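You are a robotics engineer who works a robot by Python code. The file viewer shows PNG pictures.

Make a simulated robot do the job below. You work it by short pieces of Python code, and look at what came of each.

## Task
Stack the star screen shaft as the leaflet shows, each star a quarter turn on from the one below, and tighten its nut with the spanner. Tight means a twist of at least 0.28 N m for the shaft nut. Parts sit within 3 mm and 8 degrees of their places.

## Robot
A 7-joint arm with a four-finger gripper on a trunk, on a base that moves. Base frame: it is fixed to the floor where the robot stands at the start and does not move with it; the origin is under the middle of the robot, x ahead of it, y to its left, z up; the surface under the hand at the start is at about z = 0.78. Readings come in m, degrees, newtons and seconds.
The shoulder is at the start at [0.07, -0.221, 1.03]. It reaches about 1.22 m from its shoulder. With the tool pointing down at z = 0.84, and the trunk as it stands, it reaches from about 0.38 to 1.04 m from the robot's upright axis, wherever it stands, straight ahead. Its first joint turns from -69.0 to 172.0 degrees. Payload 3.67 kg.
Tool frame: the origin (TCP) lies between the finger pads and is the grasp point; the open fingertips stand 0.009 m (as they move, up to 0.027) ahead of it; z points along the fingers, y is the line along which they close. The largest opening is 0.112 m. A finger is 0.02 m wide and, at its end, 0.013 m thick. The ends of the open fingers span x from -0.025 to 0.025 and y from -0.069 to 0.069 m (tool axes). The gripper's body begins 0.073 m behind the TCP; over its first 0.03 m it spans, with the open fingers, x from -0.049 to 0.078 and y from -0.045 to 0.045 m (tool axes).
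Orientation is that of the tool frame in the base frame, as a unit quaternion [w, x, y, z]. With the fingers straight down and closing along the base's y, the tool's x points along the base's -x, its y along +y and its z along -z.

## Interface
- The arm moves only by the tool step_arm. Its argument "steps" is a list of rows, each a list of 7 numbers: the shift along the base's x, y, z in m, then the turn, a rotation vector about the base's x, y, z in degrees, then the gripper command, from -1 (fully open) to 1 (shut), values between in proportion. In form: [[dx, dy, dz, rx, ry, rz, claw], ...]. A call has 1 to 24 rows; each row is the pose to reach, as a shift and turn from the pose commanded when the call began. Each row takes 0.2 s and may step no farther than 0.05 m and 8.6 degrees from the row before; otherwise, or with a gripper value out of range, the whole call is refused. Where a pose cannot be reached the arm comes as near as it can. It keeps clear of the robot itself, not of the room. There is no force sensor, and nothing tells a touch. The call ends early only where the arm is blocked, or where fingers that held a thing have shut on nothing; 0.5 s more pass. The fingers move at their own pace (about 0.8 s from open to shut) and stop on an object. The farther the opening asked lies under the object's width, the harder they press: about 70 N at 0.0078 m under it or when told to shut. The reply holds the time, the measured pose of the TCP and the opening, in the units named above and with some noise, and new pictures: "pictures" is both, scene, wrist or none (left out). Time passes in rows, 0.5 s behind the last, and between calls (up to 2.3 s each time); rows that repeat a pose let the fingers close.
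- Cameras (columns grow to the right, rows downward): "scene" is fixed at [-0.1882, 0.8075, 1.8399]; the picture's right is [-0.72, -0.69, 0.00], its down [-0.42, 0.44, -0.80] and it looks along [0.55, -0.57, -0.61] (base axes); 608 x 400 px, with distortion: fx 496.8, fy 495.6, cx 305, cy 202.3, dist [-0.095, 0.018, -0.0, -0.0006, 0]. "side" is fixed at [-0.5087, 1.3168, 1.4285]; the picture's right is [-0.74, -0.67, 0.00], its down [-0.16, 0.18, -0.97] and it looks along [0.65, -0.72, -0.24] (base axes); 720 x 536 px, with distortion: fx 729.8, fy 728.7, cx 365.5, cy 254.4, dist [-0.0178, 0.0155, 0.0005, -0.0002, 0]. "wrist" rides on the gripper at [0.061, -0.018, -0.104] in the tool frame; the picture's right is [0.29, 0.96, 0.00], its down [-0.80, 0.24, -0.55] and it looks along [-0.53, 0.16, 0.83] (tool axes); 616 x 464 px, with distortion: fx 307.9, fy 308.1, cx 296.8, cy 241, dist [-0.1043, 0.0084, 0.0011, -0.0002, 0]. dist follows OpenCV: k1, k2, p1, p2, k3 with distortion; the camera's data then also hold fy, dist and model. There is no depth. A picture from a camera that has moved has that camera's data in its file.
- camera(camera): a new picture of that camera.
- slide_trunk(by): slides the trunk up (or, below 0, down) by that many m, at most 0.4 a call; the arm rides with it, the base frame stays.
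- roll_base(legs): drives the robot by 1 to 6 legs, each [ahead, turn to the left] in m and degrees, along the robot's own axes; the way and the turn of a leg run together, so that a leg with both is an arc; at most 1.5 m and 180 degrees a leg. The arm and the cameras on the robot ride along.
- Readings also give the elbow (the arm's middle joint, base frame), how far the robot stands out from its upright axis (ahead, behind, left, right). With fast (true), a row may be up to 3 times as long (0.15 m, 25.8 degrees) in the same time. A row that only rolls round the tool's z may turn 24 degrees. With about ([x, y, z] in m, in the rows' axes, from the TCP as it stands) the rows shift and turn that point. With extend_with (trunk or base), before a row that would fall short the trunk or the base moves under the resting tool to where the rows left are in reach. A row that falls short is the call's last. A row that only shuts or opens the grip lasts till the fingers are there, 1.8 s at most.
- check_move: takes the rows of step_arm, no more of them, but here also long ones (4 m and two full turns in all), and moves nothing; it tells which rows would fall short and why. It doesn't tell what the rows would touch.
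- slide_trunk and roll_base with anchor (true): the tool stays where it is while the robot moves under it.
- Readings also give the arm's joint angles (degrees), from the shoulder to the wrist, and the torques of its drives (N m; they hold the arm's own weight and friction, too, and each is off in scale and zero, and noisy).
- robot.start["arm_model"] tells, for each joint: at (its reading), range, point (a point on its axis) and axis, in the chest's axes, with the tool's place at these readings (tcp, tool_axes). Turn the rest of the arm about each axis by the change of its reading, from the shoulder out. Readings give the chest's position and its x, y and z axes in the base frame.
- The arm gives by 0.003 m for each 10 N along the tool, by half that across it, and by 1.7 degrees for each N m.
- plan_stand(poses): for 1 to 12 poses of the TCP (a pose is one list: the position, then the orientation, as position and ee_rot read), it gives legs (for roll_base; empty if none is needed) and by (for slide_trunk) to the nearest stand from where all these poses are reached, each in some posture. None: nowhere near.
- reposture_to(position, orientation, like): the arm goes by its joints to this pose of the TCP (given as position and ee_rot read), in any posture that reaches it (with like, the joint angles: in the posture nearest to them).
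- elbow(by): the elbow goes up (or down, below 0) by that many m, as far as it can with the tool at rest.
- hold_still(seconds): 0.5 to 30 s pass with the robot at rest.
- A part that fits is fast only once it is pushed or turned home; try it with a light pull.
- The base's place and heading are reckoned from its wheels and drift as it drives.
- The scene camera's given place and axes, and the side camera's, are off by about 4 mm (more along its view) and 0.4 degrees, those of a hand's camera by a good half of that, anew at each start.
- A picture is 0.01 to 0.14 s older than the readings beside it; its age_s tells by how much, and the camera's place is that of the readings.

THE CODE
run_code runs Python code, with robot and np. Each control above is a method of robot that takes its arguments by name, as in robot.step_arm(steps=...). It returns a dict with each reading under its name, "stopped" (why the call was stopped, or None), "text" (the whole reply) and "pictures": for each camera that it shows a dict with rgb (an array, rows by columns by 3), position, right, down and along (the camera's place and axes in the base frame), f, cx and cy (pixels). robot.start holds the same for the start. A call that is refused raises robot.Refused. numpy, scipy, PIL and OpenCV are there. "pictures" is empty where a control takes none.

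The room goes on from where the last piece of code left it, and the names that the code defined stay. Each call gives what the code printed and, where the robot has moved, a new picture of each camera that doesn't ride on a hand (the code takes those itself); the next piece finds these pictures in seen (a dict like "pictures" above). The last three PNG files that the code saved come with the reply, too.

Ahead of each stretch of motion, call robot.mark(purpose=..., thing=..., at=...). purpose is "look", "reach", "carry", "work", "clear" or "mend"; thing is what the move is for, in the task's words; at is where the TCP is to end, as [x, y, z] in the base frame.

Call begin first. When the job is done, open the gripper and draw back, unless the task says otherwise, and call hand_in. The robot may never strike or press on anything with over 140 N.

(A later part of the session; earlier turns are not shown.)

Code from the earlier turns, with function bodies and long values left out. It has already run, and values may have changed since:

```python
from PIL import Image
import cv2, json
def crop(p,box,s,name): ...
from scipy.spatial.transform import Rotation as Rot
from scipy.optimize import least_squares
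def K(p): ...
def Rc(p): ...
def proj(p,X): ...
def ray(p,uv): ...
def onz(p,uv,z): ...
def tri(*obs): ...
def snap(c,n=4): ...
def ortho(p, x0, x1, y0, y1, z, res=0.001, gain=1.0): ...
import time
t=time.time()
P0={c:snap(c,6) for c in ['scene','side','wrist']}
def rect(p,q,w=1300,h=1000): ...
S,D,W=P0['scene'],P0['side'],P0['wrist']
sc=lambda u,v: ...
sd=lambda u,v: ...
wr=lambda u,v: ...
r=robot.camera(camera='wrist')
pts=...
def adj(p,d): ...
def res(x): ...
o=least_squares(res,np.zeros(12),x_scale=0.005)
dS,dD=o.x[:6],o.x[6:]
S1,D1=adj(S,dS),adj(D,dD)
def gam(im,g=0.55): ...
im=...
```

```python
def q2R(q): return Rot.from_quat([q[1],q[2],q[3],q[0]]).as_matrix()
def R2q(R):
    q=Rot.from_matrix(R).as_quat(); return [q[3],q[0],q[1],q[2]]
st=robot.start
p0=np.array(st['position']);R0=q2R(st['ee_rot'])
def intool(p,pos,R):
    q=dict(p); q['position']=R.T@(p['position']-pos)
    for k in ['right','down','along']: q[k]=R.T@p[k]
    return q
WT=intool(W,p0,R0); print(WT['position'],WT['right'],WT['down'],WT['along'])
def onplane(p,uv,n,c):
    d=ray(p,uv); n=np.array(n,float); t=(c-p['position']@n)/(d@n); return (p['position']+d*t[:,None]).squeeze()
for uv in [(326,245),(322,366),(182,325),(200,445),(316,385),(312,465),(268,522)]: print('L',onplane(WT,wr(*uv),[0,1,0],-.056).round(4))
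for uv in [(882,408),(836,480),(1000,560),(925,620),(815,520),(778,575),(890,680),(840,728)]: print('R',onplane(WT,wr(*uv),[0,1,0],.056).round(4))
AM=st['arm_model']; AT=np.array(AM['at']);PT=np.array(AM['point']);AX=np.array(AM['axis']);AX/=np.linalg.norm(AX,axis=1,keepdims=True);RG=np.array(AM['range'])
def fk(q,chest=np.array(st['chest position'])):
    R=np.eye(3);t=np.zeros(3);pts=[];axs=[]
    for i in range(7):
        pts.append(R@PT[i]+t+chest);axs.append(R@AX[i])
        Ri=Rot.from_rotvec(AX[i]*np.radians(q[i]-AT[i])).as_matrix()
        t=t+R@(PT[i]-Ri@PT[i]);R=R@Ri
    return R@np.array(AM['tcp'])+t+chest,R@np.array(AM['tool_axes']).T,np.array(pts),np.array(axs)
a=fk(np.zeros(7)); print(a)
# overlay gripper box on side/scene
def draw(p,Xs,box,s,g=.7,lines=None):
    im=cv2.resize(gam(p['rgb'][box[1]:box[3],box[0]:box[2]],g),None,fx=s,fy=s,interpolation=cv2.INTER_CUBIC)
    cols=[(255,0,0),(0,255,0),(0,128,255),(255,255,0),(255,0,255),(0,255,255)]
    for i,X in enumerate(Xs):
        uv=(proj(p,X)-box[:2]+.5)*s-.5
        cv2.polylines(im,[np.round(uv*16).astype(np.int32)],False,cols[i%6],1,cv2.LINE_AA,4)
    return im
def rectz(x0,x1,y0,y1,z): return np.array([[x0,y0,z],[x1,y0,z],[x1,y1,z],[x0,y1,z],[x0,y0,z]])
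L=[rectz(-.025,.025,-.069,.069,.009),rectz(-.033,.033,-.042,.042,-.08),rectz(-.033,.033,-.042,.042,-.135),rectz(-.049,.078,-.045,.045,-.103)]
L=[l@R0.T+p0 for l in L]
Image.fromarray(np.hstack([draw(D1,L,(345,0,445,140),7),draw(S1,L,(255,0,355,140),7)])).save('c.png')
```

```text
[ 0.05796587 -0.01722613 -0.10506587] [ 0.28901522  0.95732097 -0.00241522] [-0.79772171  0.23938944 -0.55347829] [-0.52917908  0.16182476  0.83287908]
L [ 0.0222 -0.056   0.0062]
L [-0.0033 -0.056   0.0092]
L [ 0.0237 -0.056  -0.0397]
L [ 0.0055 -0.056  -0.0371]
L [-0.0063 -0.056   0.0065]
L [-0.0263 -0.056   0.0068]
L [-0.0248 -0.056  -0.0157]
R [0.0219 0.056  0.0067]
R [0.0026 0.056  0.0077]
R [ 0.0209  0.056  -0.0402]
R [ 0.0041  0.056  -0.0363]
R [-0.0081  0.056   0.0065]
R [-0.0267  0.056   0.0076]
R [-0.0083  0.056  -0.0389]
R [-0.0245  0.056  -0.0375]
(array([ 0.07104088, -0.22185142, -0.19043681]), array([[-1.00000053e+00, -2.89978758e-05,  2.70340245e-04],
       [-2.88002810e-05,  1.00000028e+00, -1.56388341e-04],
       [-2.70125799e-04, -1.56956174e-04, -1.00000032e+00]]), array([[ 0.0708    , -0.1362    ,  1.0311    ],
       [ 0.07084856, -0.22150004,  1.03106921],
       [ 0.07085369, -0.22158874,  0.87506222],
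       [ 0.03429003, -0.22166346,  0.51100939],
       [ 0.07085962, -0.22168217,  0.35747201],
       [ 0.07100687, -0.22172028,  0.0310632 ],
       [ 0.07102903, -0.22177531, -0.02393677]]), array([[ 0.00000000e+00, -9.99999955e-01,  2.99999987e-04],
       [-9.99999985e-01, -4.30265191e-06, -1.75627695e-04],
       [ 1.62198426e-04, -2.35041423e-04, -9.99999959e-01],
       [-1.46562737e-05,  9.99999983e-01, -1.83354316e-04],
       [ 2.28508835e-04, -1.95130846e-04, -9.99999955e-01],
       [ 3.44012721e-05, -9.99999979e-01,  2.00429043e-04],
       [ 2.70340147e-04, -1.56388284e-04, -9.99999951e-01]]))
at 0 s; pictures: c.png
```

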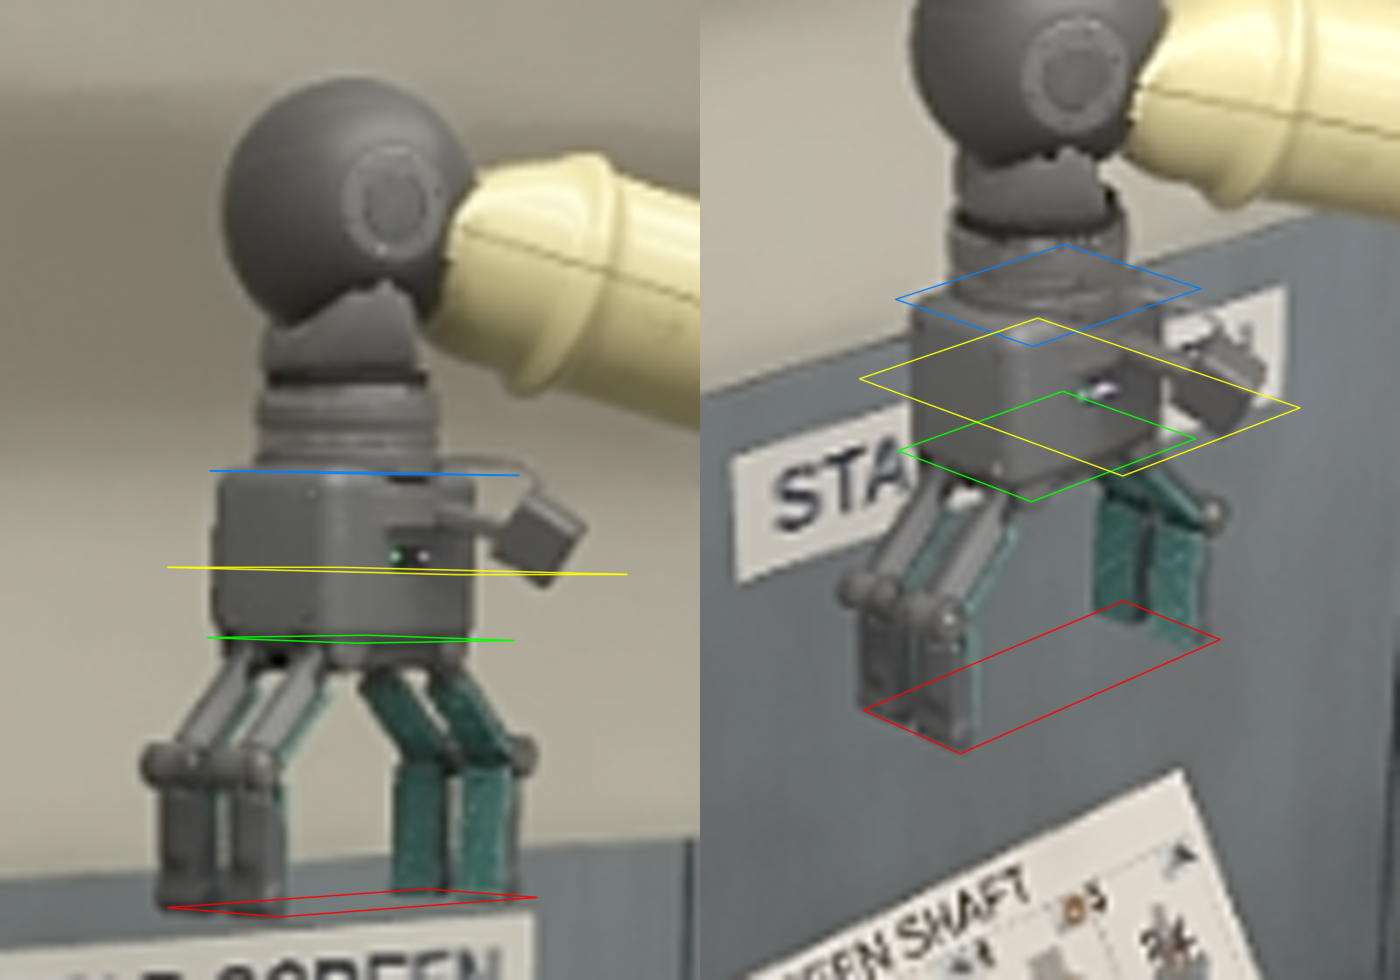

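```python
from scipy.ndimage import map_coordinates, gaussian_filter1d
from scipy.spatial.transform import Slerp
def Rz(a): return Rot.from_euler('z',a,degrees=True).as_matrix()
def RT(psi,th):
    s,c=np.sin(np.radians(th)),np.cos(np.radians(th))
    return Rz(psi)@np.array([[c,0,s],[0,-1,0],[s,0,-c]]).T
def seg(a,b,n=8,m=.12):
    a=np.array(a,float);b=np.array(b,float);t=np.linspace(m,1-m,n)[:,None]
    return np.hstack([a+(b-a)*t,np.tile((b-a)/np.linalg.norm(b-a),(n,1))])
def circ(r,z,n=36,a0=0,a1=360):
    a=np.radians(np.linspace(a0,a1,n,endpoint=(a1-a0)<360))
    return np.c_[r*np.cos(a),r*np.sin(a),np.full(n,z),-np.sin(a),np.cos(a),np.zeros(n)]
def sq(h,z,n=8,m=.15,sides=(0,1,2,3)):
    c=[(h,-h,z),(h,h,z),(-h,h,z),(-h,-h,z)]
    return np.vstack([seg(c[i],c[(i+1)%4],n,m) for i in sides])
def xf(E,R,t): return np.hstack([E[:,:3]@R.T+t,E[:,3:]@R.T])
def measure(p,E,w=3,thr=2.0,mask=None):
    im=p.get('f32',None)
    if im is None: im=p['rgb'].astype(np.float32)
    uv=proj(p,E[:,:3]); t=proj(p,E[:,:3]+E[:,3:]*1e-4)-uv; t/=np.linalg.norm(t,axis=1,keepdims=True)+1e-12
    n=np.c_[-t[:,1],t[:,0]]; s=np.arange(-w-2,w+2.01,.25)
    prof=0
    for k in (-.7,0,.7):
        xy=uv[:,None]+n[:,None]*s[None,:,None]+k*t[:,None]
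        prof=prof+cv2.remap(im,xy[...,0].astype(np.float32),xy[...,1].astype(np.float32),cv2.INTER_CUBIC)/3
    g=np.linalg.norm(gaussian_filter1d(prof,2.4,axis=1,order=1)*4,axis=2)/1.73
    pk=np.zeros_like(g,bool); pk[:,1:-1]=(g[:,1:-1]>=g[:,:-2])&(g[:,1:-1]>g[:,2:]); pk[:,np.abs(s)>w]=False
    sc_=np.where(pk&(g>thr),np.sqrt(g)*np.exp(-.5*(s/(w*.7))**2),0); i=np.clip(sc_.argmax(1),1,len(s)-2); a=np.arange(len(E))
    ok=sc_[a,i]>0
    den=g[a,i-1]-2*g[a,i]+g[a,i+1]; d=s[i]+.25*np.clip(.5*(g[a,i-1]-g[a,i+1])/np.where(den==0,1,den),-1,1)
    H,Wd=im.shape[:2]; ok&=(uv[:,0]>4)&(uv[:,0]<Wd-5)&(uv[:,1]>4)&(uv[:,1]<H-5)&((E[:,:3]-p['position'])@p['along']>0.02)
    if mask is None: mask=p.get('mask')
    if mask is not None: ok&=~mask[np.clip(uv[:,1].round().astype(int),0,H-1),np.clip(uv[:,0].round().astype(int),0,Wd-1)]
    return uv+n*d[:,None],n,ok
def fit(model,x0,sig,ws=(5,3,2,1.5),thr=2.0,verbose=True):
    # model(x)-> list of (pic,E)
    x0=np.array(x0,float);sig=np.array(sig,float);x=x0.copy()
    for w in ws:
        M=[measure(p,E,w,thr) for p,E in model(x)]
        def f(z):
            r=np.concatenate([np.sum((proj(p,E[:,:3])-m)*n,1)[ok] for (p,E),(m,n,ok) in zip(model(x0+z*sig),M)])/.35
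            return np.r_[np.sign(r)*np.sqrt(2*np.log1p(r*r/2)),z]
        o=least_squares(f,(x-x0)/sig,max_nfev=25); x=x0+o.x*sig
    sd_=np.sqrt(np.diag(np.linalg.inv(o.jac.T@o.jac)))*sig
    r=np.concatenate([np.sum((proj(p,E[:,:3])-m)*n,1)[ok] for (p,E),(m,n,ok) in zip(model(x),M)])
    if verbose: print('fit',x.round(4),'sd',sd_.round(4),'n',len(r),'med',np.median(abs(r)).round(2))
    return x
def show(p,E,s=None,pad=12,g=.65,size=700):
    uv=proj(p,E[:,:3]);H,Wd=p['rgb'].shape[:2]
    b=[int(max(0,uv[:,0].min()-pad)),int(max(0,uv[:,1].min()-pad)),int(min(Wd,uv[:,0].max()+pad)),int(min(H,uv[:,1].max()+pad))]
    s=size/max(b[2]-b[0],b[3]-b[1])
    M=np.array([[s,0,(.5-b[0])*s-.5],[0,s,(.5-b[1])*s-.5]])
    im=cv2.warpAffine(gam(p['rgb'],g),M,(size,size),flags=cv2.INTER_CUBIC)
    for u in uv@M[:,:2].T+M[:,2]:
        if abs(u).max()<5000: cv2.circle(im,(int(u[0]*16),int(u[1]*16)),20,(255,0,0),-1,cv2.LINE_AA,4)
    return im
def save(name,*ims): Image.fromarray(np.hstack(ims)).save(name)
np.set_printoptions(suppress=True,linewidth=170)
def spE(r=.028,h=.0168): return np.vstack([circ(r,0),sq(h,0)])
SP={};ims=[]
for n,x in dict(A=(.903,.077,25),B=(.761,.091,40),D=(.72,-.522,-20)).items():
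    m=lambda x:[(W,xf(spE(x[3],x[4]),Rz(x[2]),[x[0],x[1],.80]))]
    SP[n]=fit(m,list(x)+[.028,.0168],[.01,.01,20,.003,.003],ws=(3,2,1.5)); ims.append(show(*m(SP[n])[0],size=450))
save('a.png',*ims)
m=lambda x:[(W,xf(np.vstack([sq(x[3],.79),circ(x[4],.81)]),Rz(x[2]),[x[0],x[1],0])),(W,xf(sq(x[5],1.01),Rz(x[2]),[x[6],x[7],0]))]
x=fit(m,[.595,-.114,-3.5,.074,.035,.016,.594,-.114],[.01,.01,5,.005,.005,.003,.01,.01],ws=(3,2,1.5)); save('b.png',show(W,np.vstack([e for _,e in m(x)])))
def rowto(p,R,g,pc=None,Rcm=None):
    return list(p-pc)+list(Rot.from_matrix(R@Rcm.T).as_rotvec(degrees=True))+[g]
r=robot.check_move(steps=[rowto(np.array([.62,.0,1.15]),RT(90,25),-.5,p0,R0),rowto(np.array([.68,.09,.92]),RT(0,60),-.5,p0,R0),rowto(np.array([.75,.09,.815]),RT(0,60),-.5,p0,R0)])
print(r)
```

```text
fit [ 0.9043  0.0767 56.8189  0.029   0.0159] sd [0.0002 0.0002 1.2602 0.0002 0.0002] n 68 med 0.11
fit [ 0.7615  0.0909 52.4433  0.0288  0.016 ] sd [0.0001 0.0001 1.0333 0.0001 0.0001] n 68 med 0.06
fit [  0.7217  -0.5234 -21.4752   0.0288   0.0161] sd [0.0001 0.0001 1.0172 0.0001 0.0001] n 68 med 0.07
fit [ 0.5938 -0.1141 -4.1306  0.0752  0.0354  0.0158  0.5951 -0.1145] sd [0.0001 0.0001 0.2028 0.0001 0.0001 0.0001 0.0001 0.0001] n 89 med 0.05
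{'stopped': None, 'text': 'every row is in reach', 'every row is in reach': '', 'pictures': {}}
at 0 s; pictures: scene, side, a.png, b.png
```

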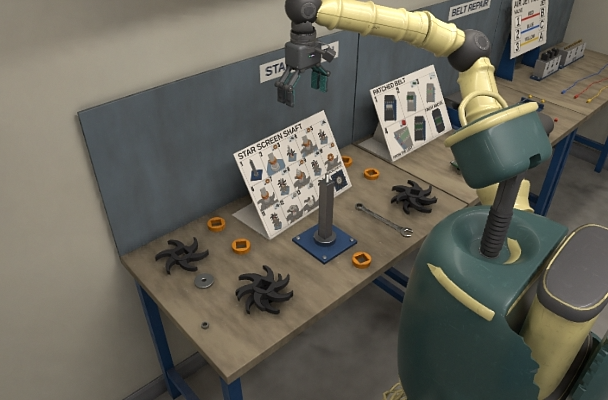

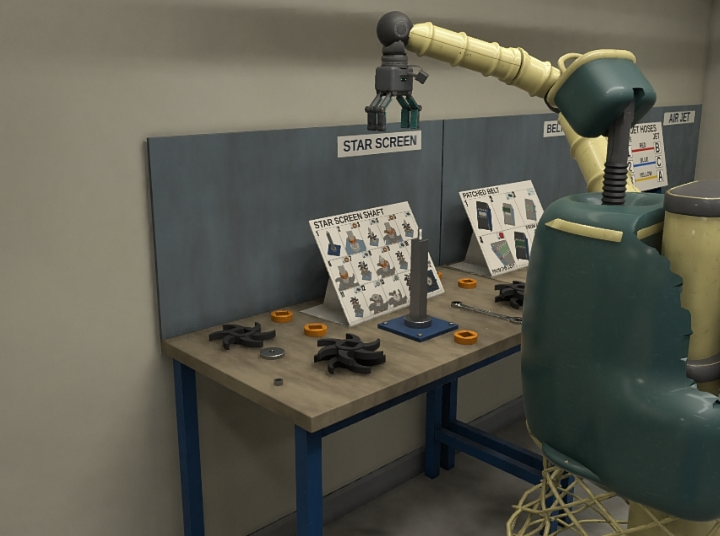

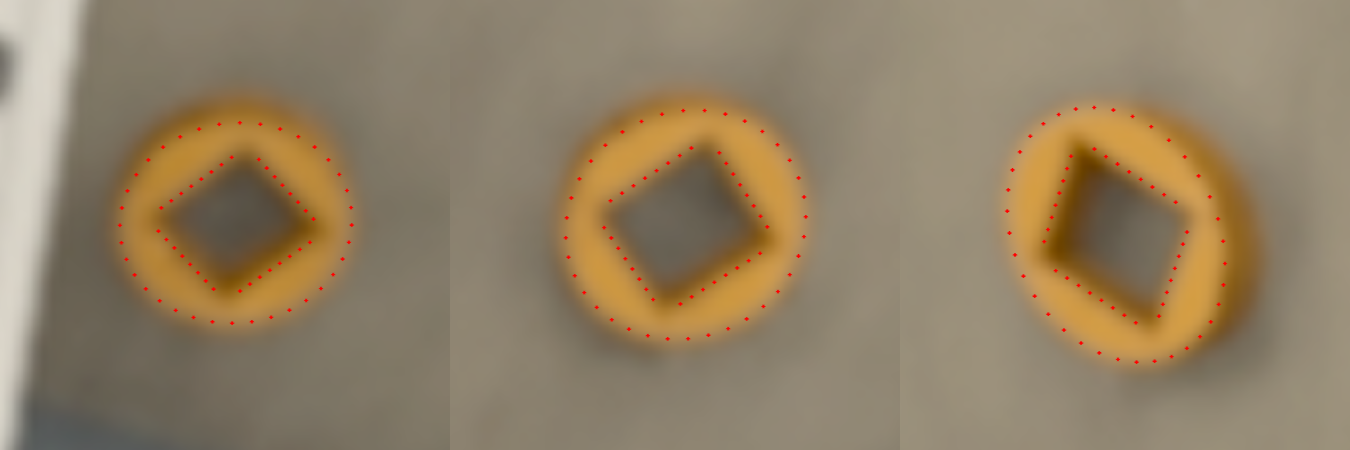

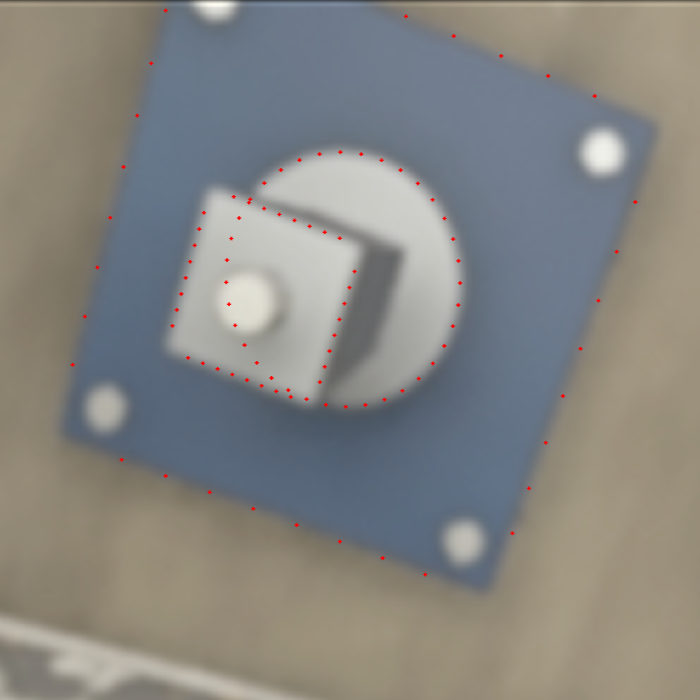

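```python
from scipy.interpolate import PchipInterpolator
from scipy.spatial.transform import RotationSpline
class St: pass
C=St(); C.p=p0.copy(); C.R=RT(180,0); C.g=-1.; C.last=st; LOG=[]
gw=lambda w: float(np.clip(1-2*w/0.112,-1,1))
def path(wps,v=.04,w=7.5,start=None,ease=2.0,blend=0.8):
    # wps: (p,R,g[,v]) ; corners rounded, eased ends
    p,R,g=start or (C.p,C.R,C.g)
    ps=[p];Rs=[R];gs=[g];T=[0]
    for wp in wps:
        p2=np.array(wp[0],float);R2=Rs[-1] if wp[1] is None else wp[1];g2=gs[-1] if wp[2] is None else wp[2];vv=wp[3] if len(wp)>3 else v
        d=max(np.linalg.norm(p2-ps[-1])/vv,np.degrees(Rot.from_matrix(R2@Rs[-1].T).magnitude())/w,.3)
        ps.append(p2);Rs.append(R2);gs.append(g2);T.append(T[-1]+d)
    T=np.array(T);ps=np.array(ps);sl=Slerp(T,Rot.from_matrix(Rs))
    n=int(np.ceil(T[-1]+2*blend)); out=[]
    for t in np.linspace(-blend,T[-1]+blend,n+1)[1:]:
        tt=np.clip(t+np.linspace(-blend,blend,11),0,T[-1])
        out.append((np.array([np.interp(tt,T,ps[:,k]).mean() for k in range(3)]),sl(tt).mean().as_matrix(),float(np.clip(np.interp(tt,T,gs).mean(),-1,1))))
    return out
def rows(seq): return [[float(a) for a in rowto(p,R,g,C.p,C.R)] for p,R,g in seq]
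def ik(q,p,R,chest):
    q=np.array(q,float)
    for i in range(30):
        a,Ra,pts,axs=fk(q,chest); e=np.r_[p-a,Rot.from_matrix(R@Ra.T).as_rotvec()]
        if np.linalg.norm(e)<1e-4: break
        J=np.vstack([np.cross(axs,a-pts).T,axs.T]); dq=J.T@np.linalg.solve(J@J.T+1e-5*np.eye(6),e); q+=np.degrees(dq)*min(1,.1/max(abs(dq).max(),1e-9))
    return q,pts
SH=np.array([.594,-.114])
def sim(seq,q=None,every=3):
    q=np.array(C.last['joint angles']) if q is None else q; ch=np.array(C.last['chest position'])
    for i,(p,R,g) in enumerate(seq):
        q,pts=ik(q,p,R,ch); f=pts[3]+(pts[5]-pts[3])*np.linspace(0,1,30)[:,None]
        d=np.sqrt(np.sum((f[:,:2]-SH)**2,1)+np.maximum(f[:,2]-1.045,0)**2).min()
        if i%every==every-1 or i==len(seq)-1: print(i,p.round(3),q.round(0),'elb',pts[3].round(2),'d_shaft %.3f'%d)
    return q
def chk(seq):
    k=int(np.ceil(len(seq)/24)); s=seq[::-1][::k][::-1]
    print(len(seq),robot.check_move(steps=rows(s))['text'])
def pose(r=None):
    r=r or C.last; return np.array(r['position']),q2R(r['ee_rot'])
def go(seq,quiet=False,**kw):
    k=int(np.ceil(len(seq)/24)); n=int(np.ceil(len(seq)/k))
    for i in range(0,len(seq),n):
        s=seq[i:i+n]; r=robot.step_arm(steps=rows(s),**kw); C.last=r
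        C.p,C.R,C.g=s[-1]; C.p=C.p.copy(); LOG.append((r,C.p,C.R,C.g))
        p,R=pose()
        print('t',r['clock'],'p',p,'err mm',((p-C.p)*1e3).round(1),'deg',Rot.from_matrix(R@C.R.T).as_rotvec(degrees=True).round(2),'w',r['gripper_width'])
        if not quiet: print('  q',r['joint angles'],'tau',r['joint torques'],'elb',r['elbow'],'chest',r['chest position'])
        if r['stopped']: print(r['text']); raise RuntimeError(r['stopped'])
    return r
V={}
def look(name,n=3):
    p=snap('wrist',n); p['tp'],p['tR']=pose(); p['cp'],p['cR']=C.p.copy(),C.R.copy(); p['w']=C.last['gripper_width']; V[name]=p; return p
W['tp'],W['tR']=p0,R0;W['cp'],W['cR']=p0,RT(180,0);W['w']=.112;V['start']=W
s1=path([((.63,-.04,1.17),RT(75,30),gw(.10))])
s2=path([((.68,.07,1.05),RT(25,48),gw(.085)),((.715,.091,.875),RT(0,60),gw(.08))],start=s1[-1])
sim(s1+s2); chk(s1+s2)
```

```text
2 [ 0.633 -0.052  1.283] [ 139.   30.   76.   90.  137.   99. -104.] elb [ 0.38 -0.45  1.38] d_shaft 0.427
5 [ 0.632 -0.049  1.255] [140.  33.  72.  94. 141.  91. -85.] elb [ 0.37 -0.47  1.37] d_shaft 0.409
8 [ 0.632 -0.046  1.228] [142.  36.  68.  99. 144.  81. -65.] elb [ 0.36 -0.5   1.37] d_shaft 0.387
11 [ 0.631 -0.043  1.2  ] [144.  38.  63. 104. 145.  70. -45.] elb [ 0.33 -0.52  1.37] d_shaft 0.357
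14 [ 0.63  -0.04   1.173] [148.  39.  57. 110. 144.  58. -26.] elb [ 0.31 -0.53  1.38] d_shaft 0.323
17 [ 0.638 -0.023  1.152] [150.  38.  52. 114. 140.  48. -14.] elb [ 0.3  -0.52  1.39] d_shaft 0.294
20 [0.658 0.021 1.104] [159.  24.  39. 120. 131.  23.  14.] elb [ 0.27 -0.41  1.47] d_shaft 0.234
23 [0.678 0.064 1.054] [169.  -7.  23. 124. 139.  -5.  39.] elb [ 0.2  -0.15  1.53] d_shaft 0.200
26 [0.699 0.082 0.954] [169. -38.  16. 125. 164. -22.  50.] elb [0.18 0.11 1.42] d_shaft 0.181
29 [0.715 0.091 0.875] [166. -57.  14. 122. 182. -23.  56.] elb [0.17 0.22 1.29] d_shaft 0.217
30 would fall short: row 13, 14, 15 (row 13: the arm would meet the robot's body; short by 0.056 m and 11.0 degrees; another posture of the arm reaches the last pose; with extend_with the robot looks for a place from which the rows are in reach)
at 0 s; pictures: scene, side
```

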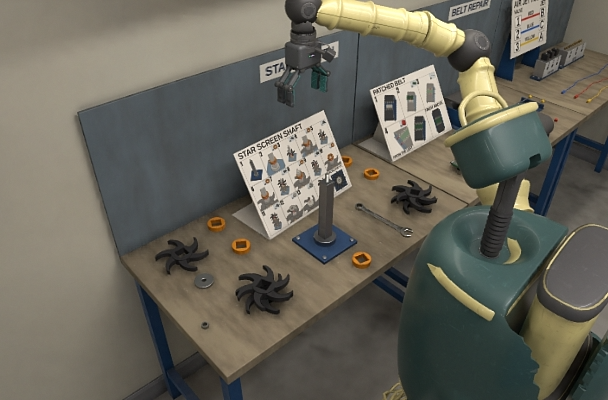

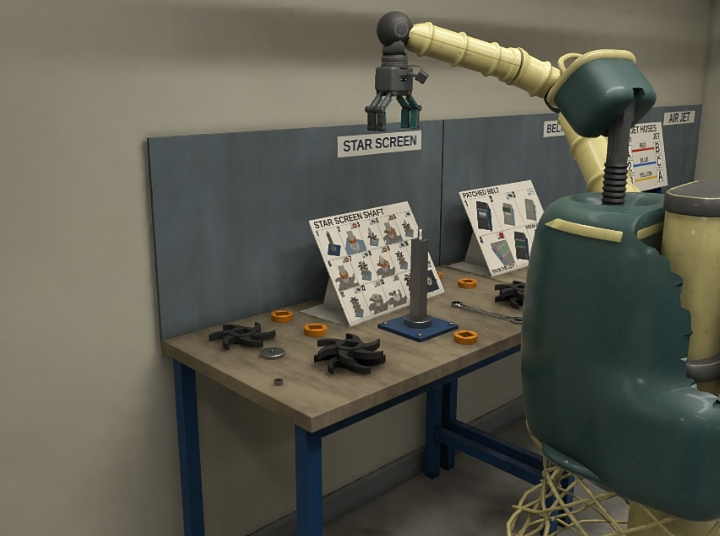

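```python
def swiv(pts):
    s,e,w_=pts[1],pts[3],pts[5]; a=(w_-s)/np.linalg.norm(w_-s); up=np.array([0,0,1.])-a[2]*a; up/=np.linalg.norm(up); rt=np.cross(a,up)
    return np.degrees(np.arctan2((e-s)@rt,(e-s)@up))
def iks(p,R,sw,q0,dz=0):
    ch=np.array(st['chest position'])+[0,0,dz]
    def f(q):
        a,Ra,pts,_=fk(q,ch); return np.r_[a-p,.3*Rot.from_matrix(R@Ra.T).as_rotvec(),(swiv(pts)-sw)/300]
    o=least_squares(f,q0); q=o.x
    if q[5]<0: q[4]+=180;q[5]*=-1;q[6]+=180
    return (q+180)%360-180,fk(q,ch)[2]
for nm,p,psi in [('B',(.75,.09,.815),-10),('A',(.89,.08,.815),-25),('top',(.58,-.114,1.08),20),('bot',(.58,-.114,.85),20),('top',(.58,-.114,1.08),-20),('bot',(.58,-.114,.85),-20),('D',(.71,-.515,.815),-45),('pileR',(.5,-.47,.84),-70),('pileL',(.5,.18,.84),0),('star1',(.8,.25,.82),0)]:
    for sw in (40,60,80):
        q,pts=iks(np.array(p),RT(psi,60),sw,[120,50,60,110,0,50,120.])
        f=pts[3]+(pts[5]-pts[3])*np.linspace(0,1,30)[:,None]
        print(nm,psi,sw,q.round(0),pts[3].round(2),np.sqrt(np.sum((f[:,:2]-SH)**2,1)+np.maximum(f[:,2]-1.045,0)**2).min().round(3))
s1=path([((.63,-.06,1.17),RT(20,22),gw(.10))],w=8)
s2=path([((.69,.07,1.06),RT(-10,42),gw(.085)),((.725,.098,.875),RT(-10,60),gw(.08))],start=s1[-1])
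sim(s1+s2); chk(s1+s2)
s3=path([((.75,.09,.815),None,None),((.75,.09,.9),None,None),((.65,0,1.09),RT(10,60),None),((.58,-.114,1.1),RT(23,60),None),((.58,-.114,.85),RT(23,60),None)],start=s2[-1]);sim(s1+s2+s3,every=5); chk(s1+s2+s3)
```

```text
B -10 40 [120.   2.  46. 114.  48.  75. 137.] [ 0.53 -0.21  1.27] 0.101
B -10 60 [107.  11.  60. 114.  40.  87. 124.] [ 0.57 -0.29  1.17] 0.033
B -10 80 [ 92.  17.  75. 114.  29.  97. 110.] [ 0.58 -0.34  1.04] 0.025
A -25 40 [115.  -2.  45.  90.  59.  74. 128.] [ 0.55 -0.18  1.22] 0.093
A -25 60 [104.   7.  60.  90.  47.  86. 119.] [ 0.58 -0.25  1.14] 0.039
A -25 80 [ 91.  12.  77.  90.  33.  95. 108.] [ 0.59 -0.29  1.03] 0.043
top 20 40 [171.  35.  27. 146.  44.  33. 112.] [ 0.17 -0.51  1.45] 0.252
top 20 60 [156.  50.  45. 146.  55.  48.  92.] [ 0.23 -0.61  1.34] 0.252
top 20 80 [128.  60.  77. 146.  59.  65.  79.] [ 0.31 -0.65  1.21] 0.252
bot 20 40 [137.  32.  24. 149.   4.  60. 134.] [ 0.4  -0.48  1.33] 0.205
bot 20 60 [124.  48.  40. 149.  11.  62. 112.] [ 0.39 -0.59  1.21] 0.205
bot 20 80 [ 99.  59.  68. 149.  17.  67.  91.] [ 0.37 -0.65  1.06] 0.205
top -20 40 [155.  28.  51. 141.  72.  79. 125.] [ 0.29 -0.44  1.45] 0.252
top -20 60 [137.  37.  69. 141.  68.  97. 118.] [ 0.38 -0.51  1.34] 0.252
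top -20 80 [114.  40.  92. 141.  60. 114. 110.] [ 0.46 -0.53  1.2 ] 0.237
bot -20 40 [130.  16.  40. 144.  48.  89. 152.] [ 0.48 -0.34  1.33] 0.174
bot -20 60 [115.  29.  54. 144.  42. 103. 138.] [ 0.51 -0.44  1.21] 0.171
bot -20 80 [ 96.  37.  73. 144.  32. 114. 122.] [ 0.51 -0.51  1.06] 0.174
D -45 40 [140.  46.   8. 124.  34.  69. 137.] [ 0.34 -0.59  1.29] 0.266
D -45 60 [131.  62.  26. 124.  30.  79. 121.] [ 0.29 -0.67  1.18] 0.266
D -45 80 [ 98.  74.  67. 124.  24.  87. 104.] [ 0.25 -0.71  1.04] 0.266
pileR -70 40 [145.  43.   8. 144.  56.  93. 159.] [ 0.32 -0.57  1.33] 0.237
pileR -70 60 [137.  60.  22. 144.  49. 109. 147.] [ 0.28 -0.67  1.21] 0.237
pileR -70 80 [105.  75.  60. 144.  38. 123. 131.] [ 0.24 -0.72  1.06] 0.237
pileL 0 40 [127. -12.  60. 132.  57.  89. 151.] [ 0.48 -0.08  1.32] 0.256
pileL 0 60 [111.  -5.  68. 132.  49. 104. 140.] [ 0.56 -0.15  1.2 ] 0.14
pileL 0 80 [ 94.   1.  77. 132.  37. 117. 125.] [ 0.59 -0.19  1.06] 0.051
star1 0 40 [117.  -9.  50.  96.  50.  66. 126.] [ 0.54 -0.11  1.24] 0.155
star1 0 60 [105.  -1.  63.  96.  41.  77. 115.] [ 0.58 -0.18  1.15] 0.065
star1 0 80 [ 92.   4.  77.  96.  30.  86. 102.] [ 0.59 -0.22  1.04] 0.008
2 [ 0.633 -0.055  1.289] [ 141.   30.   75.   91.  135.   99. -103.] elb [ 0.37 -0.45  1.39] d_shaft 0.434
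5 [ 0.633 -0.056  1.27 ] [143.  32.  71.  94. 137.  92. -82.] elb [ 0.36 -0.47  1.39] d_shaft 0.426
8 [ 0.632 -0.056  1.25 ] [146.  34.  66.  99. 138.  83. -60.] elb [ 0.33 -0.48  1.4 ] d_shaft 0.414
11 [ 0.632 -0.057  1.23 ] [150.  34.  60. 103. 138.  75. -37.] elb [ 0.31 -0.49  1.41] d_shaft 0.397
14 [ 0.631 -0.058  1.211] [155.  33.  54. 107. 137.  67. -14.] elb [ 0.28 -0.48  1.43] d_shaft 0.376
17 [ 0.631 -0.059  1.191] [160.  31.  47. 111. 137.  60.   9.] elb [ 0.25 -0.46  1.46] d_shaft 0.355
20 [ 0.63  -0.06   1.172] [165.  26.  40. 114. 137.  54.  31.] elb [ 0.22 -0.43  1.49] d_shaft 0.336
23 [ 0.643 -0.031  1.146] [166.  18.  37. 116. 135.  45.  44.] elb [ 0.22 -0.36  1.51] d_shaft 0.309
26 [0.678 0.044 1.082] [169.  -7.  30. 116. 131.  27.  74.] elb [ 0.2  -0.14  1.53] d_shaft 0.276
29 [0.704 0.081 0.988] [172. -37.  20. 117. 130.   6.  98.] elb [0.16 0.1  1.43] d_shaft 0.247
32 [0.723 0.096 0.886] [174. -69.  14. 117. 144. -12. 108.] elb [0.12 0.27 1.21] d_shaft 0.250
33 [0.725 0.098 0.875] [174. -72.  13. 117. 146. -13. 109.] elb [0.12 0.27 1.18] d_shaft 0.252
34 would fall short: row 14, 15, 16, 17 (row 14: joint 6, 7 at its end (1 is at the shoulder); short by 0.02 m and 96.0 degrees; another posture of the arm reaches the last pose; with extend_with the robot looks for a place from which the rows are in reach)
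4 [ 0.633 -0.055  1.276] [142.  32.  72.  93. 137.  94. -89.] elb [ 0.36 -0.46  1.39] d_shaft 0.429
9 [ 0.632 -0.057  1.243] [148.  34.  64. 100. 138.  81. -52.] elb [ 0.33 -0.49  1.4 ] d_shaft 0.409
14 [ 0.631 -0.058  1.211] [155.  33.  54. 107. 137.  67. -14.] elb [ 0.28 -0.48  1.43] d_shaft 0.376
19 [ 0.63  -0.06   1.178] [163.  27.  42. 113. 137.  56.  24.] elb [ 0.23 -0.44  1.48] d_shaft 0.341
24 [ 0.655 -0.006  1.124] [167.  11.  35. 117. 132.  39.  54.] elb [ 0.22 -0.3   1.53] d_shaft 0.292
29 [0.704 0.081 0.988] [172. -37.  20. 117. 130.   6.  98.] elb [0.16 0.1  1.43] d_shaft 0.247
34 [0.73  0.096 0.863] [172. -73.  11. 116. 147. -14. 110.] elb [0.13 0.28 1.17] d_shaft 0.249
39 [0.726 0.069 0.945] [176. -67.   9. 121. 139. -21. 106.] elb [0.12 0.26 1.23] d_shaft 0.209
44 [ 0.639 -0.018  1.09 ] [187. -52.   1. 135. 125. -45.  91.] elb [0.07 0.19 1.35] d_shaft 0.219
49 [ 0.58  -0.114  1.016] [170. -43. -14. 148. 131. -66.  59.] elb [0.17 0.13 1.41] d_shaft 0.220
54 [ 0.58  -0.114  0.85 ] [143. -43. -14. 149. 155. -79.  42.] elb [0.33 0.13 1.31] d_shaft 0.202
55 would fall short: row 10, 11, 12, 13, 14, 15, 17, 18, 19 (row 10: joint 6, 7 at its end (1 is at the shoulder); short by 0.029 m and 96.0 degrees; the last pose is in reach with the trunk moved by 0.15 m; with extend_with the robot looks for a place from which the rows are in reach)
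at 0 s; pictures: scene, side
```

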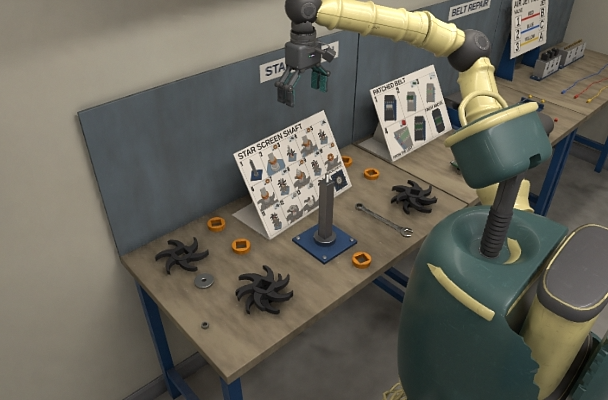

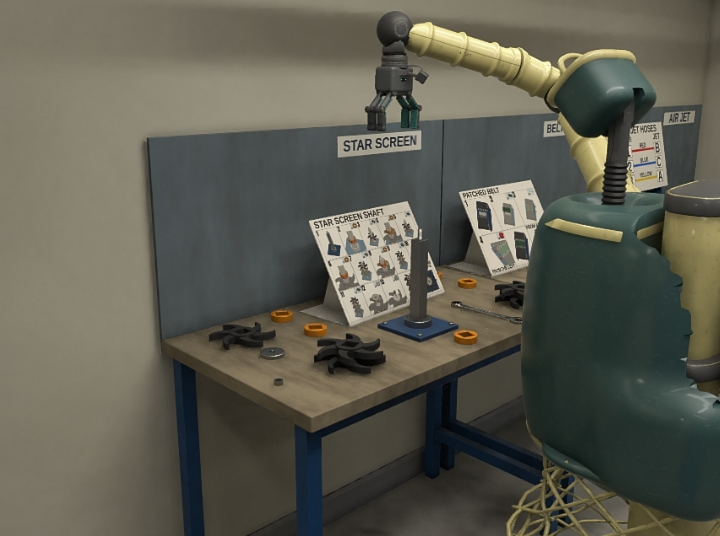

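```python
RH=lambda h,th: RT(h+180,-th)   # heading h, tilt th, camera under/behind
def sim(seq,q=None,every=3):
    q=np.array(C.last['joint angles']) if q is None else q; ch=np.array(C.last['chest position']);dm=9
    for i,(p,R,g) in enumerate(seq):
        q,pts=ik(q,p,R,ch); f=pts[3]+(pts[5]-pts[3])*np.linspace(0,1,30)[:,None]
        d=np.sqrt(np.sum((f[:,:2]-SH)**2,1)+np.maximum(f[:,2]-1.045,0)**2).min();dm=min(d,dm)
        if i%every==every-1 or i==len(seq)-1: print(i,p.round(3),q.round(0),'elb',pts[3].round(2),'sw %.0f'%swiv(pts),'d_shaft %.3f'%dm);dm=9
    return q
for hp,hq in [(-90,-56.5),(-100,-66.5),(-15,-71.5)]:
    wp=[((.72,.12,1.0),RH(hp,20),0),((.76,.1,.815),RH(hp,55),0),((.75,.1,.92),RH(hp,55),0),((.65,0,1.09),RH(hq,55),0),((.59,-.105,1.1),RH(hq,55),0),((.59,-.105,.85),RH(hq,55),0),((.55,-.03,.92),RH(hq,55),0),((.52,.22,.92),RH(-50,10),0),((.52,.22,.84),RH(-50,10),0),((.55,-.06,1.1),RH(-50,10),0),((.55,-.06,.86),RH(-50,10),0)]
    sim(path(wp),every=5); chk([(np.array(a),b,c) for a,b,c in wp])
```

```text
4 [0.663 0.005 1.2  ] [140.  22.  69.  93. 129.  93. -88.] elb [ 0.4  -0.38  1.4 ] sw 56 d_shaft 0.369
9 [0.698 0.076 1.077] [137.   8.  58.  90. 129.  86. -50.] elb [ 0.44 -0.26  1.4 ] sw 42 d_shaft 0.302
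14 [0.736 0.112 0.927] [129. -10.  45.  80. 128.  88. -28.] elb [ 0.48 -0.11  1.33] sw 29 d_shaft 0.244
19 [0.752 0.099 0.899] [125. -19.  36.  73. 124. 100. -31.] elb [ 0.48 -0.03  1.28] sw 20 d_shaft 0.211
24 [0.67  0.02  1.057] [148.  -5.  45. 104. 111.  89. -42.] elb [ 0.36 -0.15  1.46] sw 19 d_shaft 0.260
29 [ 0.59  -0.105  1.066] [158.   8.  43. 126. 104.  83. -41.] elb [ 0.29 -0.27  1.5 ] sw 22 d_shaft 0.242
34 [ 0.589 -0.103  0.871] [141.  -2.  37. 129.  93.  75. -19.] elb [ 0.42 -0.18  1.42] sw 20 d_shaft 0.171
39 [0.541 0.041 0.92 ] [143.  -3.  53. 122. 109.  77. -26.] elb [ 0.4  -0.17  1.43] sw 28 d_shaft 0.183
44 [0.52  0.218 0.899] [130.  -2.  66. 109. 119.  67. -35.] elb [ 0.48 -0.17  1.35] sw 44 d_shaft 0.263
49 [0.531 0.119 0.934] [133.  10.  64. 117. 118.  67. -39.] elb [ 0.46 -0.28  1.37] sw 46 d_shaft 0.236
54 [ 0.546 -0.026  1.069] [142.  29.  65. 120. 124.  80. -53.] elb [ 0.37 -0.44  1.39] sw 53 d_shaft 0.245
59 [ 0.55  -0.06   0.947] [136.  30.  58. 127. 112.  71. -48.] elb [ 0.41 -0.46  1.35] sw 54 d_shaft 0.162
62 [ 0.55 -0.06  0.86] [130.  28.  53. 129. 103.  65. -43.] elb [ 0.45 -0.44  1.32] sw 53 d_shaft 0.105
11 every row is in reach
4 [ 0.66  -0.001  1.211] [140.  22.  69.  93. 130.  95. -88.] elb [ 0.4  -0.39  1.4 ] sw 57 d_shaft 0.377
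9 [0.691 0.062 1.1  ] [138.  10.  58.  90. 131.  87. -52.] elb [ 0.43 -0.28  1.41] sw 43 d_shaft 0.315
14 [0.724 0.117 0.982] [132.  -5.  48.  81. 136.  87. -22.] elb [ 0.47 -0.15  1.36] sw 32 d_shaft 0.266
19 [0.757 0.1   0.841] [117. -21.  33.  66. 129. 103. -25.] elb [ 0.51 -0.02  1.22] sw 21 d_shaft 0.200
24 [0.697 0.047 1.009] [139. -12.  41.  90. 122.  98. -34.] elb [ 0.42 -0.09  1.39] sw 19 d_shaft 0.220
29 [ 0.605 -0.08   1.097] [156.   5.  44. 117. 112.  90. -41.] elb [ 0.3  -0.24  1.5 ] sw 21 d_shaft 0.276
34 [ 0.59  -0.105  0.932] [146.  -0.  39. 125. 104.  81. -23.] elb [ 0.39 -0.2   1.44] sw 21 d_shaft 0.181
39 [ 0.551 -0.023  0.916] [144.  -6.  46. 123. 111.  82. -20.] elb [ 0.4  -0.14  1.43] sw 22 d_shaft 0.166
44 [0.526 0.168 0.92 ] [135.  -1.  63. 112. 118.  72. -32.] elb [ 0.45 -0.18  1.38] sw 40 d_shaft 0.266
49 [0.525 0.173 0.884] [130.   2.  63. 114. 116.  64. -35.] elb [ 0.48 -0.21  1.35] sw 45 d_shaft 0.235
54 [0.54  0.029 1.017] [139.  22.  65. 120. 122.  75. -47.] elb [ 0.41 -0.38  1.39] sw 50 d_shaft 0.238
59 [ 0.55  -0.06   1.025] [140.  32.  62. 124. 119.  78. -53.] elb [ 0.38 -0.47  1.37] sw 55 d_shaft 0.226
64 [ 0.55 -0.06  0.86] [130.  28.  53. 129. 103.  65. -43.] elb [ 0.45 -0.44  1.32] sw 53 d_shaft 0.105
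11 every row is in reach
4 [0.674 0.027 1.163] [ 135.   24.   73.   98.  121.   87. -106.] elb [ 0.43 -0.4   1.37] sw 61 d_shaft 0.333
9 [0.721 0.116 0.993] [129.  12.  64. 101. 104.  71. -84.] elb [ 0.48 -0.29  1.34] sw 51 d_shaft 0.227
14 [0.758 0.1   0.836] [125.  -2.  45. 110.  61.  69. -45.] elb [ 0.51 -0.18  1.31] sw 35 d_shaft 0.143
19 [0.714 0.064 0.981] [137.   0.  52. 110.  85.  81. -47.] elb [ 0.44 -0.2   1.4 ] sw 33 d_shaft 0.160
24 [ 0.646 -0.009  1.088] [145.   2.  52. 105. 110. 101. -37.] elb [ 0.39 -0.21  1.44] sw 30 d_shaft 0.253
29 [ 0.59  -0.105  1.015] [145.   9.  47. 121. 107.  96. -27.] elb [ 0.39 -0.28  1.44] sw 32 d_shaft 0.208
34 [ 0.578 -0.082  0.872] [133.   2.  44. 122. 102.  90. -13.] elb [ 0.47 -0.21  1.37] sw 31 d_shaft 0.140
39 [0.536 0.086 0.92 ] [133.   1.  62. 116. 112.  86. -23.] elb [ 0.47 -0.2   1.37] sw 42 d_shaft 0.192
44 [0.52  0.219 0.864] [121.  -0.  69. 110. 110.  71. -30.] elb [ 0.52 -0.19  1.29] sw 53 d_shaft 0.206
49 [0.534 0.091 0.96 ] [128.  16.  71. 119. 114.  77. -38.] elb [ 0.48 -0.33  1.33] sw 56 d_shaft 0.197
54 [ 0.549 -0.051  1.086] [136.  34.  73. 120. 120.  88. -52.] elb [ 0.39 -0.48  1.35] sw 63 d_shaft 0.233
59 [ 0.55  -0.06   0.908] [126.  33.  64. 128. 104.  76. -43.] elb [ 0.45 -0.48  1.28] sw 62 d_shaft 0.129
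61 [ 0.55 -0.06  0.86] [123.  32.  62. 129.  99.  74. -41.] elb [ 0.47 -0.47  1.26] sw 62 d_shaft 0.099
11 every row is in reach
at 0 s; pictures: scene, side
```

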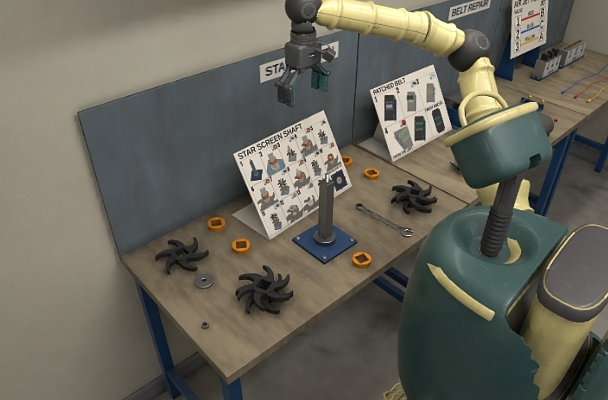

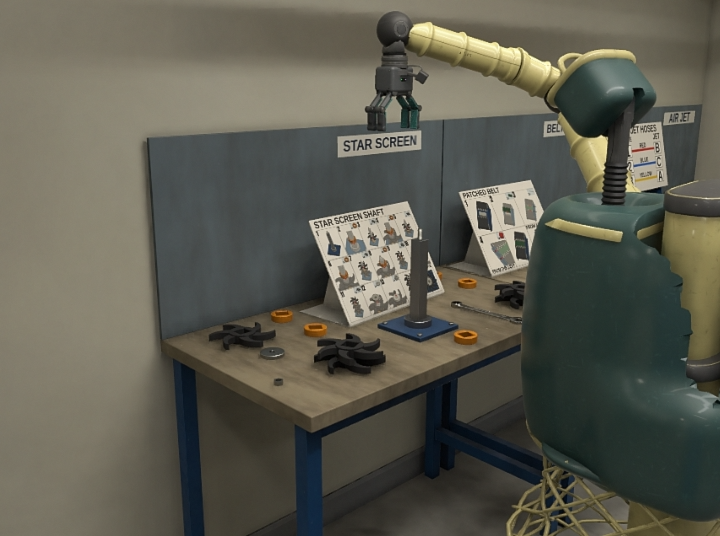

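```python
def camat(p,R,base=None):
    b=base or WT; q=dict(b); q['position']=np.array(p)+R@b['position']
    for k in ['right','down','along']: q[k]=R@b[k]
    return q
def preview(p,R,bg=None,extra=[]):
    c=camat(p,R); c['rgb']=(bg or W)['rgb']
    L=[circ(.029,.8,30,0,359)[:,:3]+[x,y,0] for x,y in [(.904,.077),(.7615,.091),(.445,-.12),(.722,-.523),(.85,-.53)]]+[circ(.082,.81,30,0,359)[:,:3]+[x,y,0] for x,y in [(.561,.178),(.857,.245),(.52,-.52)]]+[rectz(-h,h,-h,h,z)+[.594,-.114,0] for h,z in [(.075,.79),(.016,1.01)]]+extra
    L=[l for l in L if (((l-c['position'])/np.linalg.norm(l-c['position'],axis=1,keepdims=True))@c['along']).min()>.45]
    return draw(c,L,(0,0,616,464),1)
save('a.png',preview((.645,.0,1.14),RH(-60,4)),preview((.70,.15,.98),RH(-90,8)))
```

```text
at 0 s; pictures: a.png
```

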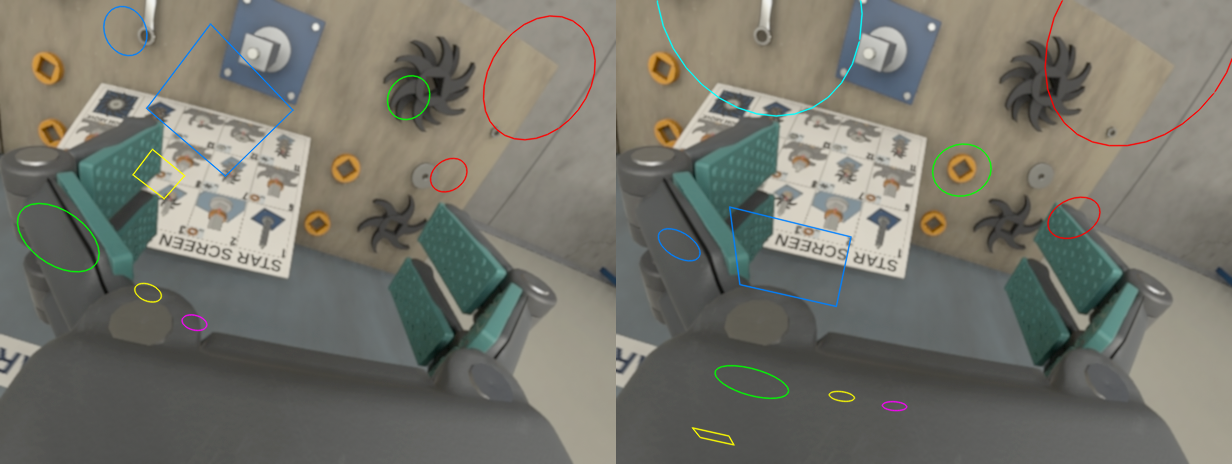

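```python
robot.mark(purpose='reach',thing='spacer',at=[.7615,.095,.813])
go(path([((.63,0.0,1.14),RH(-72,5),-1)]))
a=look('w1')
go(path([((.68,.11,1.05),RH(-85,9),gw(.10)),((.72,.15,.95),RH(-90,14),gw(.085))]))
b=look('w2')
crop(a,(0,0,616,464),2,'a.png');crop(b,(0,0,616,464),2,'b.png')
for p in (W,a,b):
    t=intool(p,p['tp'],p['tR']);print(t['position'].round(4),t['right'].round(4),t['along'].round(4))
```

```text
t 3.0 p [0.6316 0.0009 1.1411] err mm [1.6 0.9 1.1] deg [ 0.01 -0.11  0.01] w 0.1121
  q [144.5, 21.7, 59.7, 101.5, 134.5, 82.9, -46.4] tau [30.14, 0.66, 10.93, -12.91, -0.1, -0.26, 0.02] elb [0.3705, -0.3856, 1.4184] chest [0.0008, -0.0005, 1.0305]
t 5.3 p [0.7209 0.1511 0.9517] err mm [0.9 1.1 1.7] deg [-0.22 -0.11 -0.23] w 0.0864
  q [130.5, -2.7, 51.2, 84.4, 133.3, 76.8, -27.4] tau [35.57, 12.87, 7.94, -13.68, -0.02, -0.19, 0.16] elb [0.4822, -0.1679, 1.3468] chest [0.0008, 0.0, 1.0311]
[ 0.058  -0.0172 -0.1051] [ 0.289   0.9573 -0.0024] [-0.5292  0.1618  0.8329]
[ 0.0609 -0.0167 -0.1028] [ 0.2882  0.9576 -0.0005] [-0.5314  0.1603  0.8318]
[ 0.06   -0.0168 -0.1043] [0.2894 0.9572 0.0016] [-0.5293  0.1587  0.8335]
at 5 s; pictures: scene, side, a.png, b.png
```

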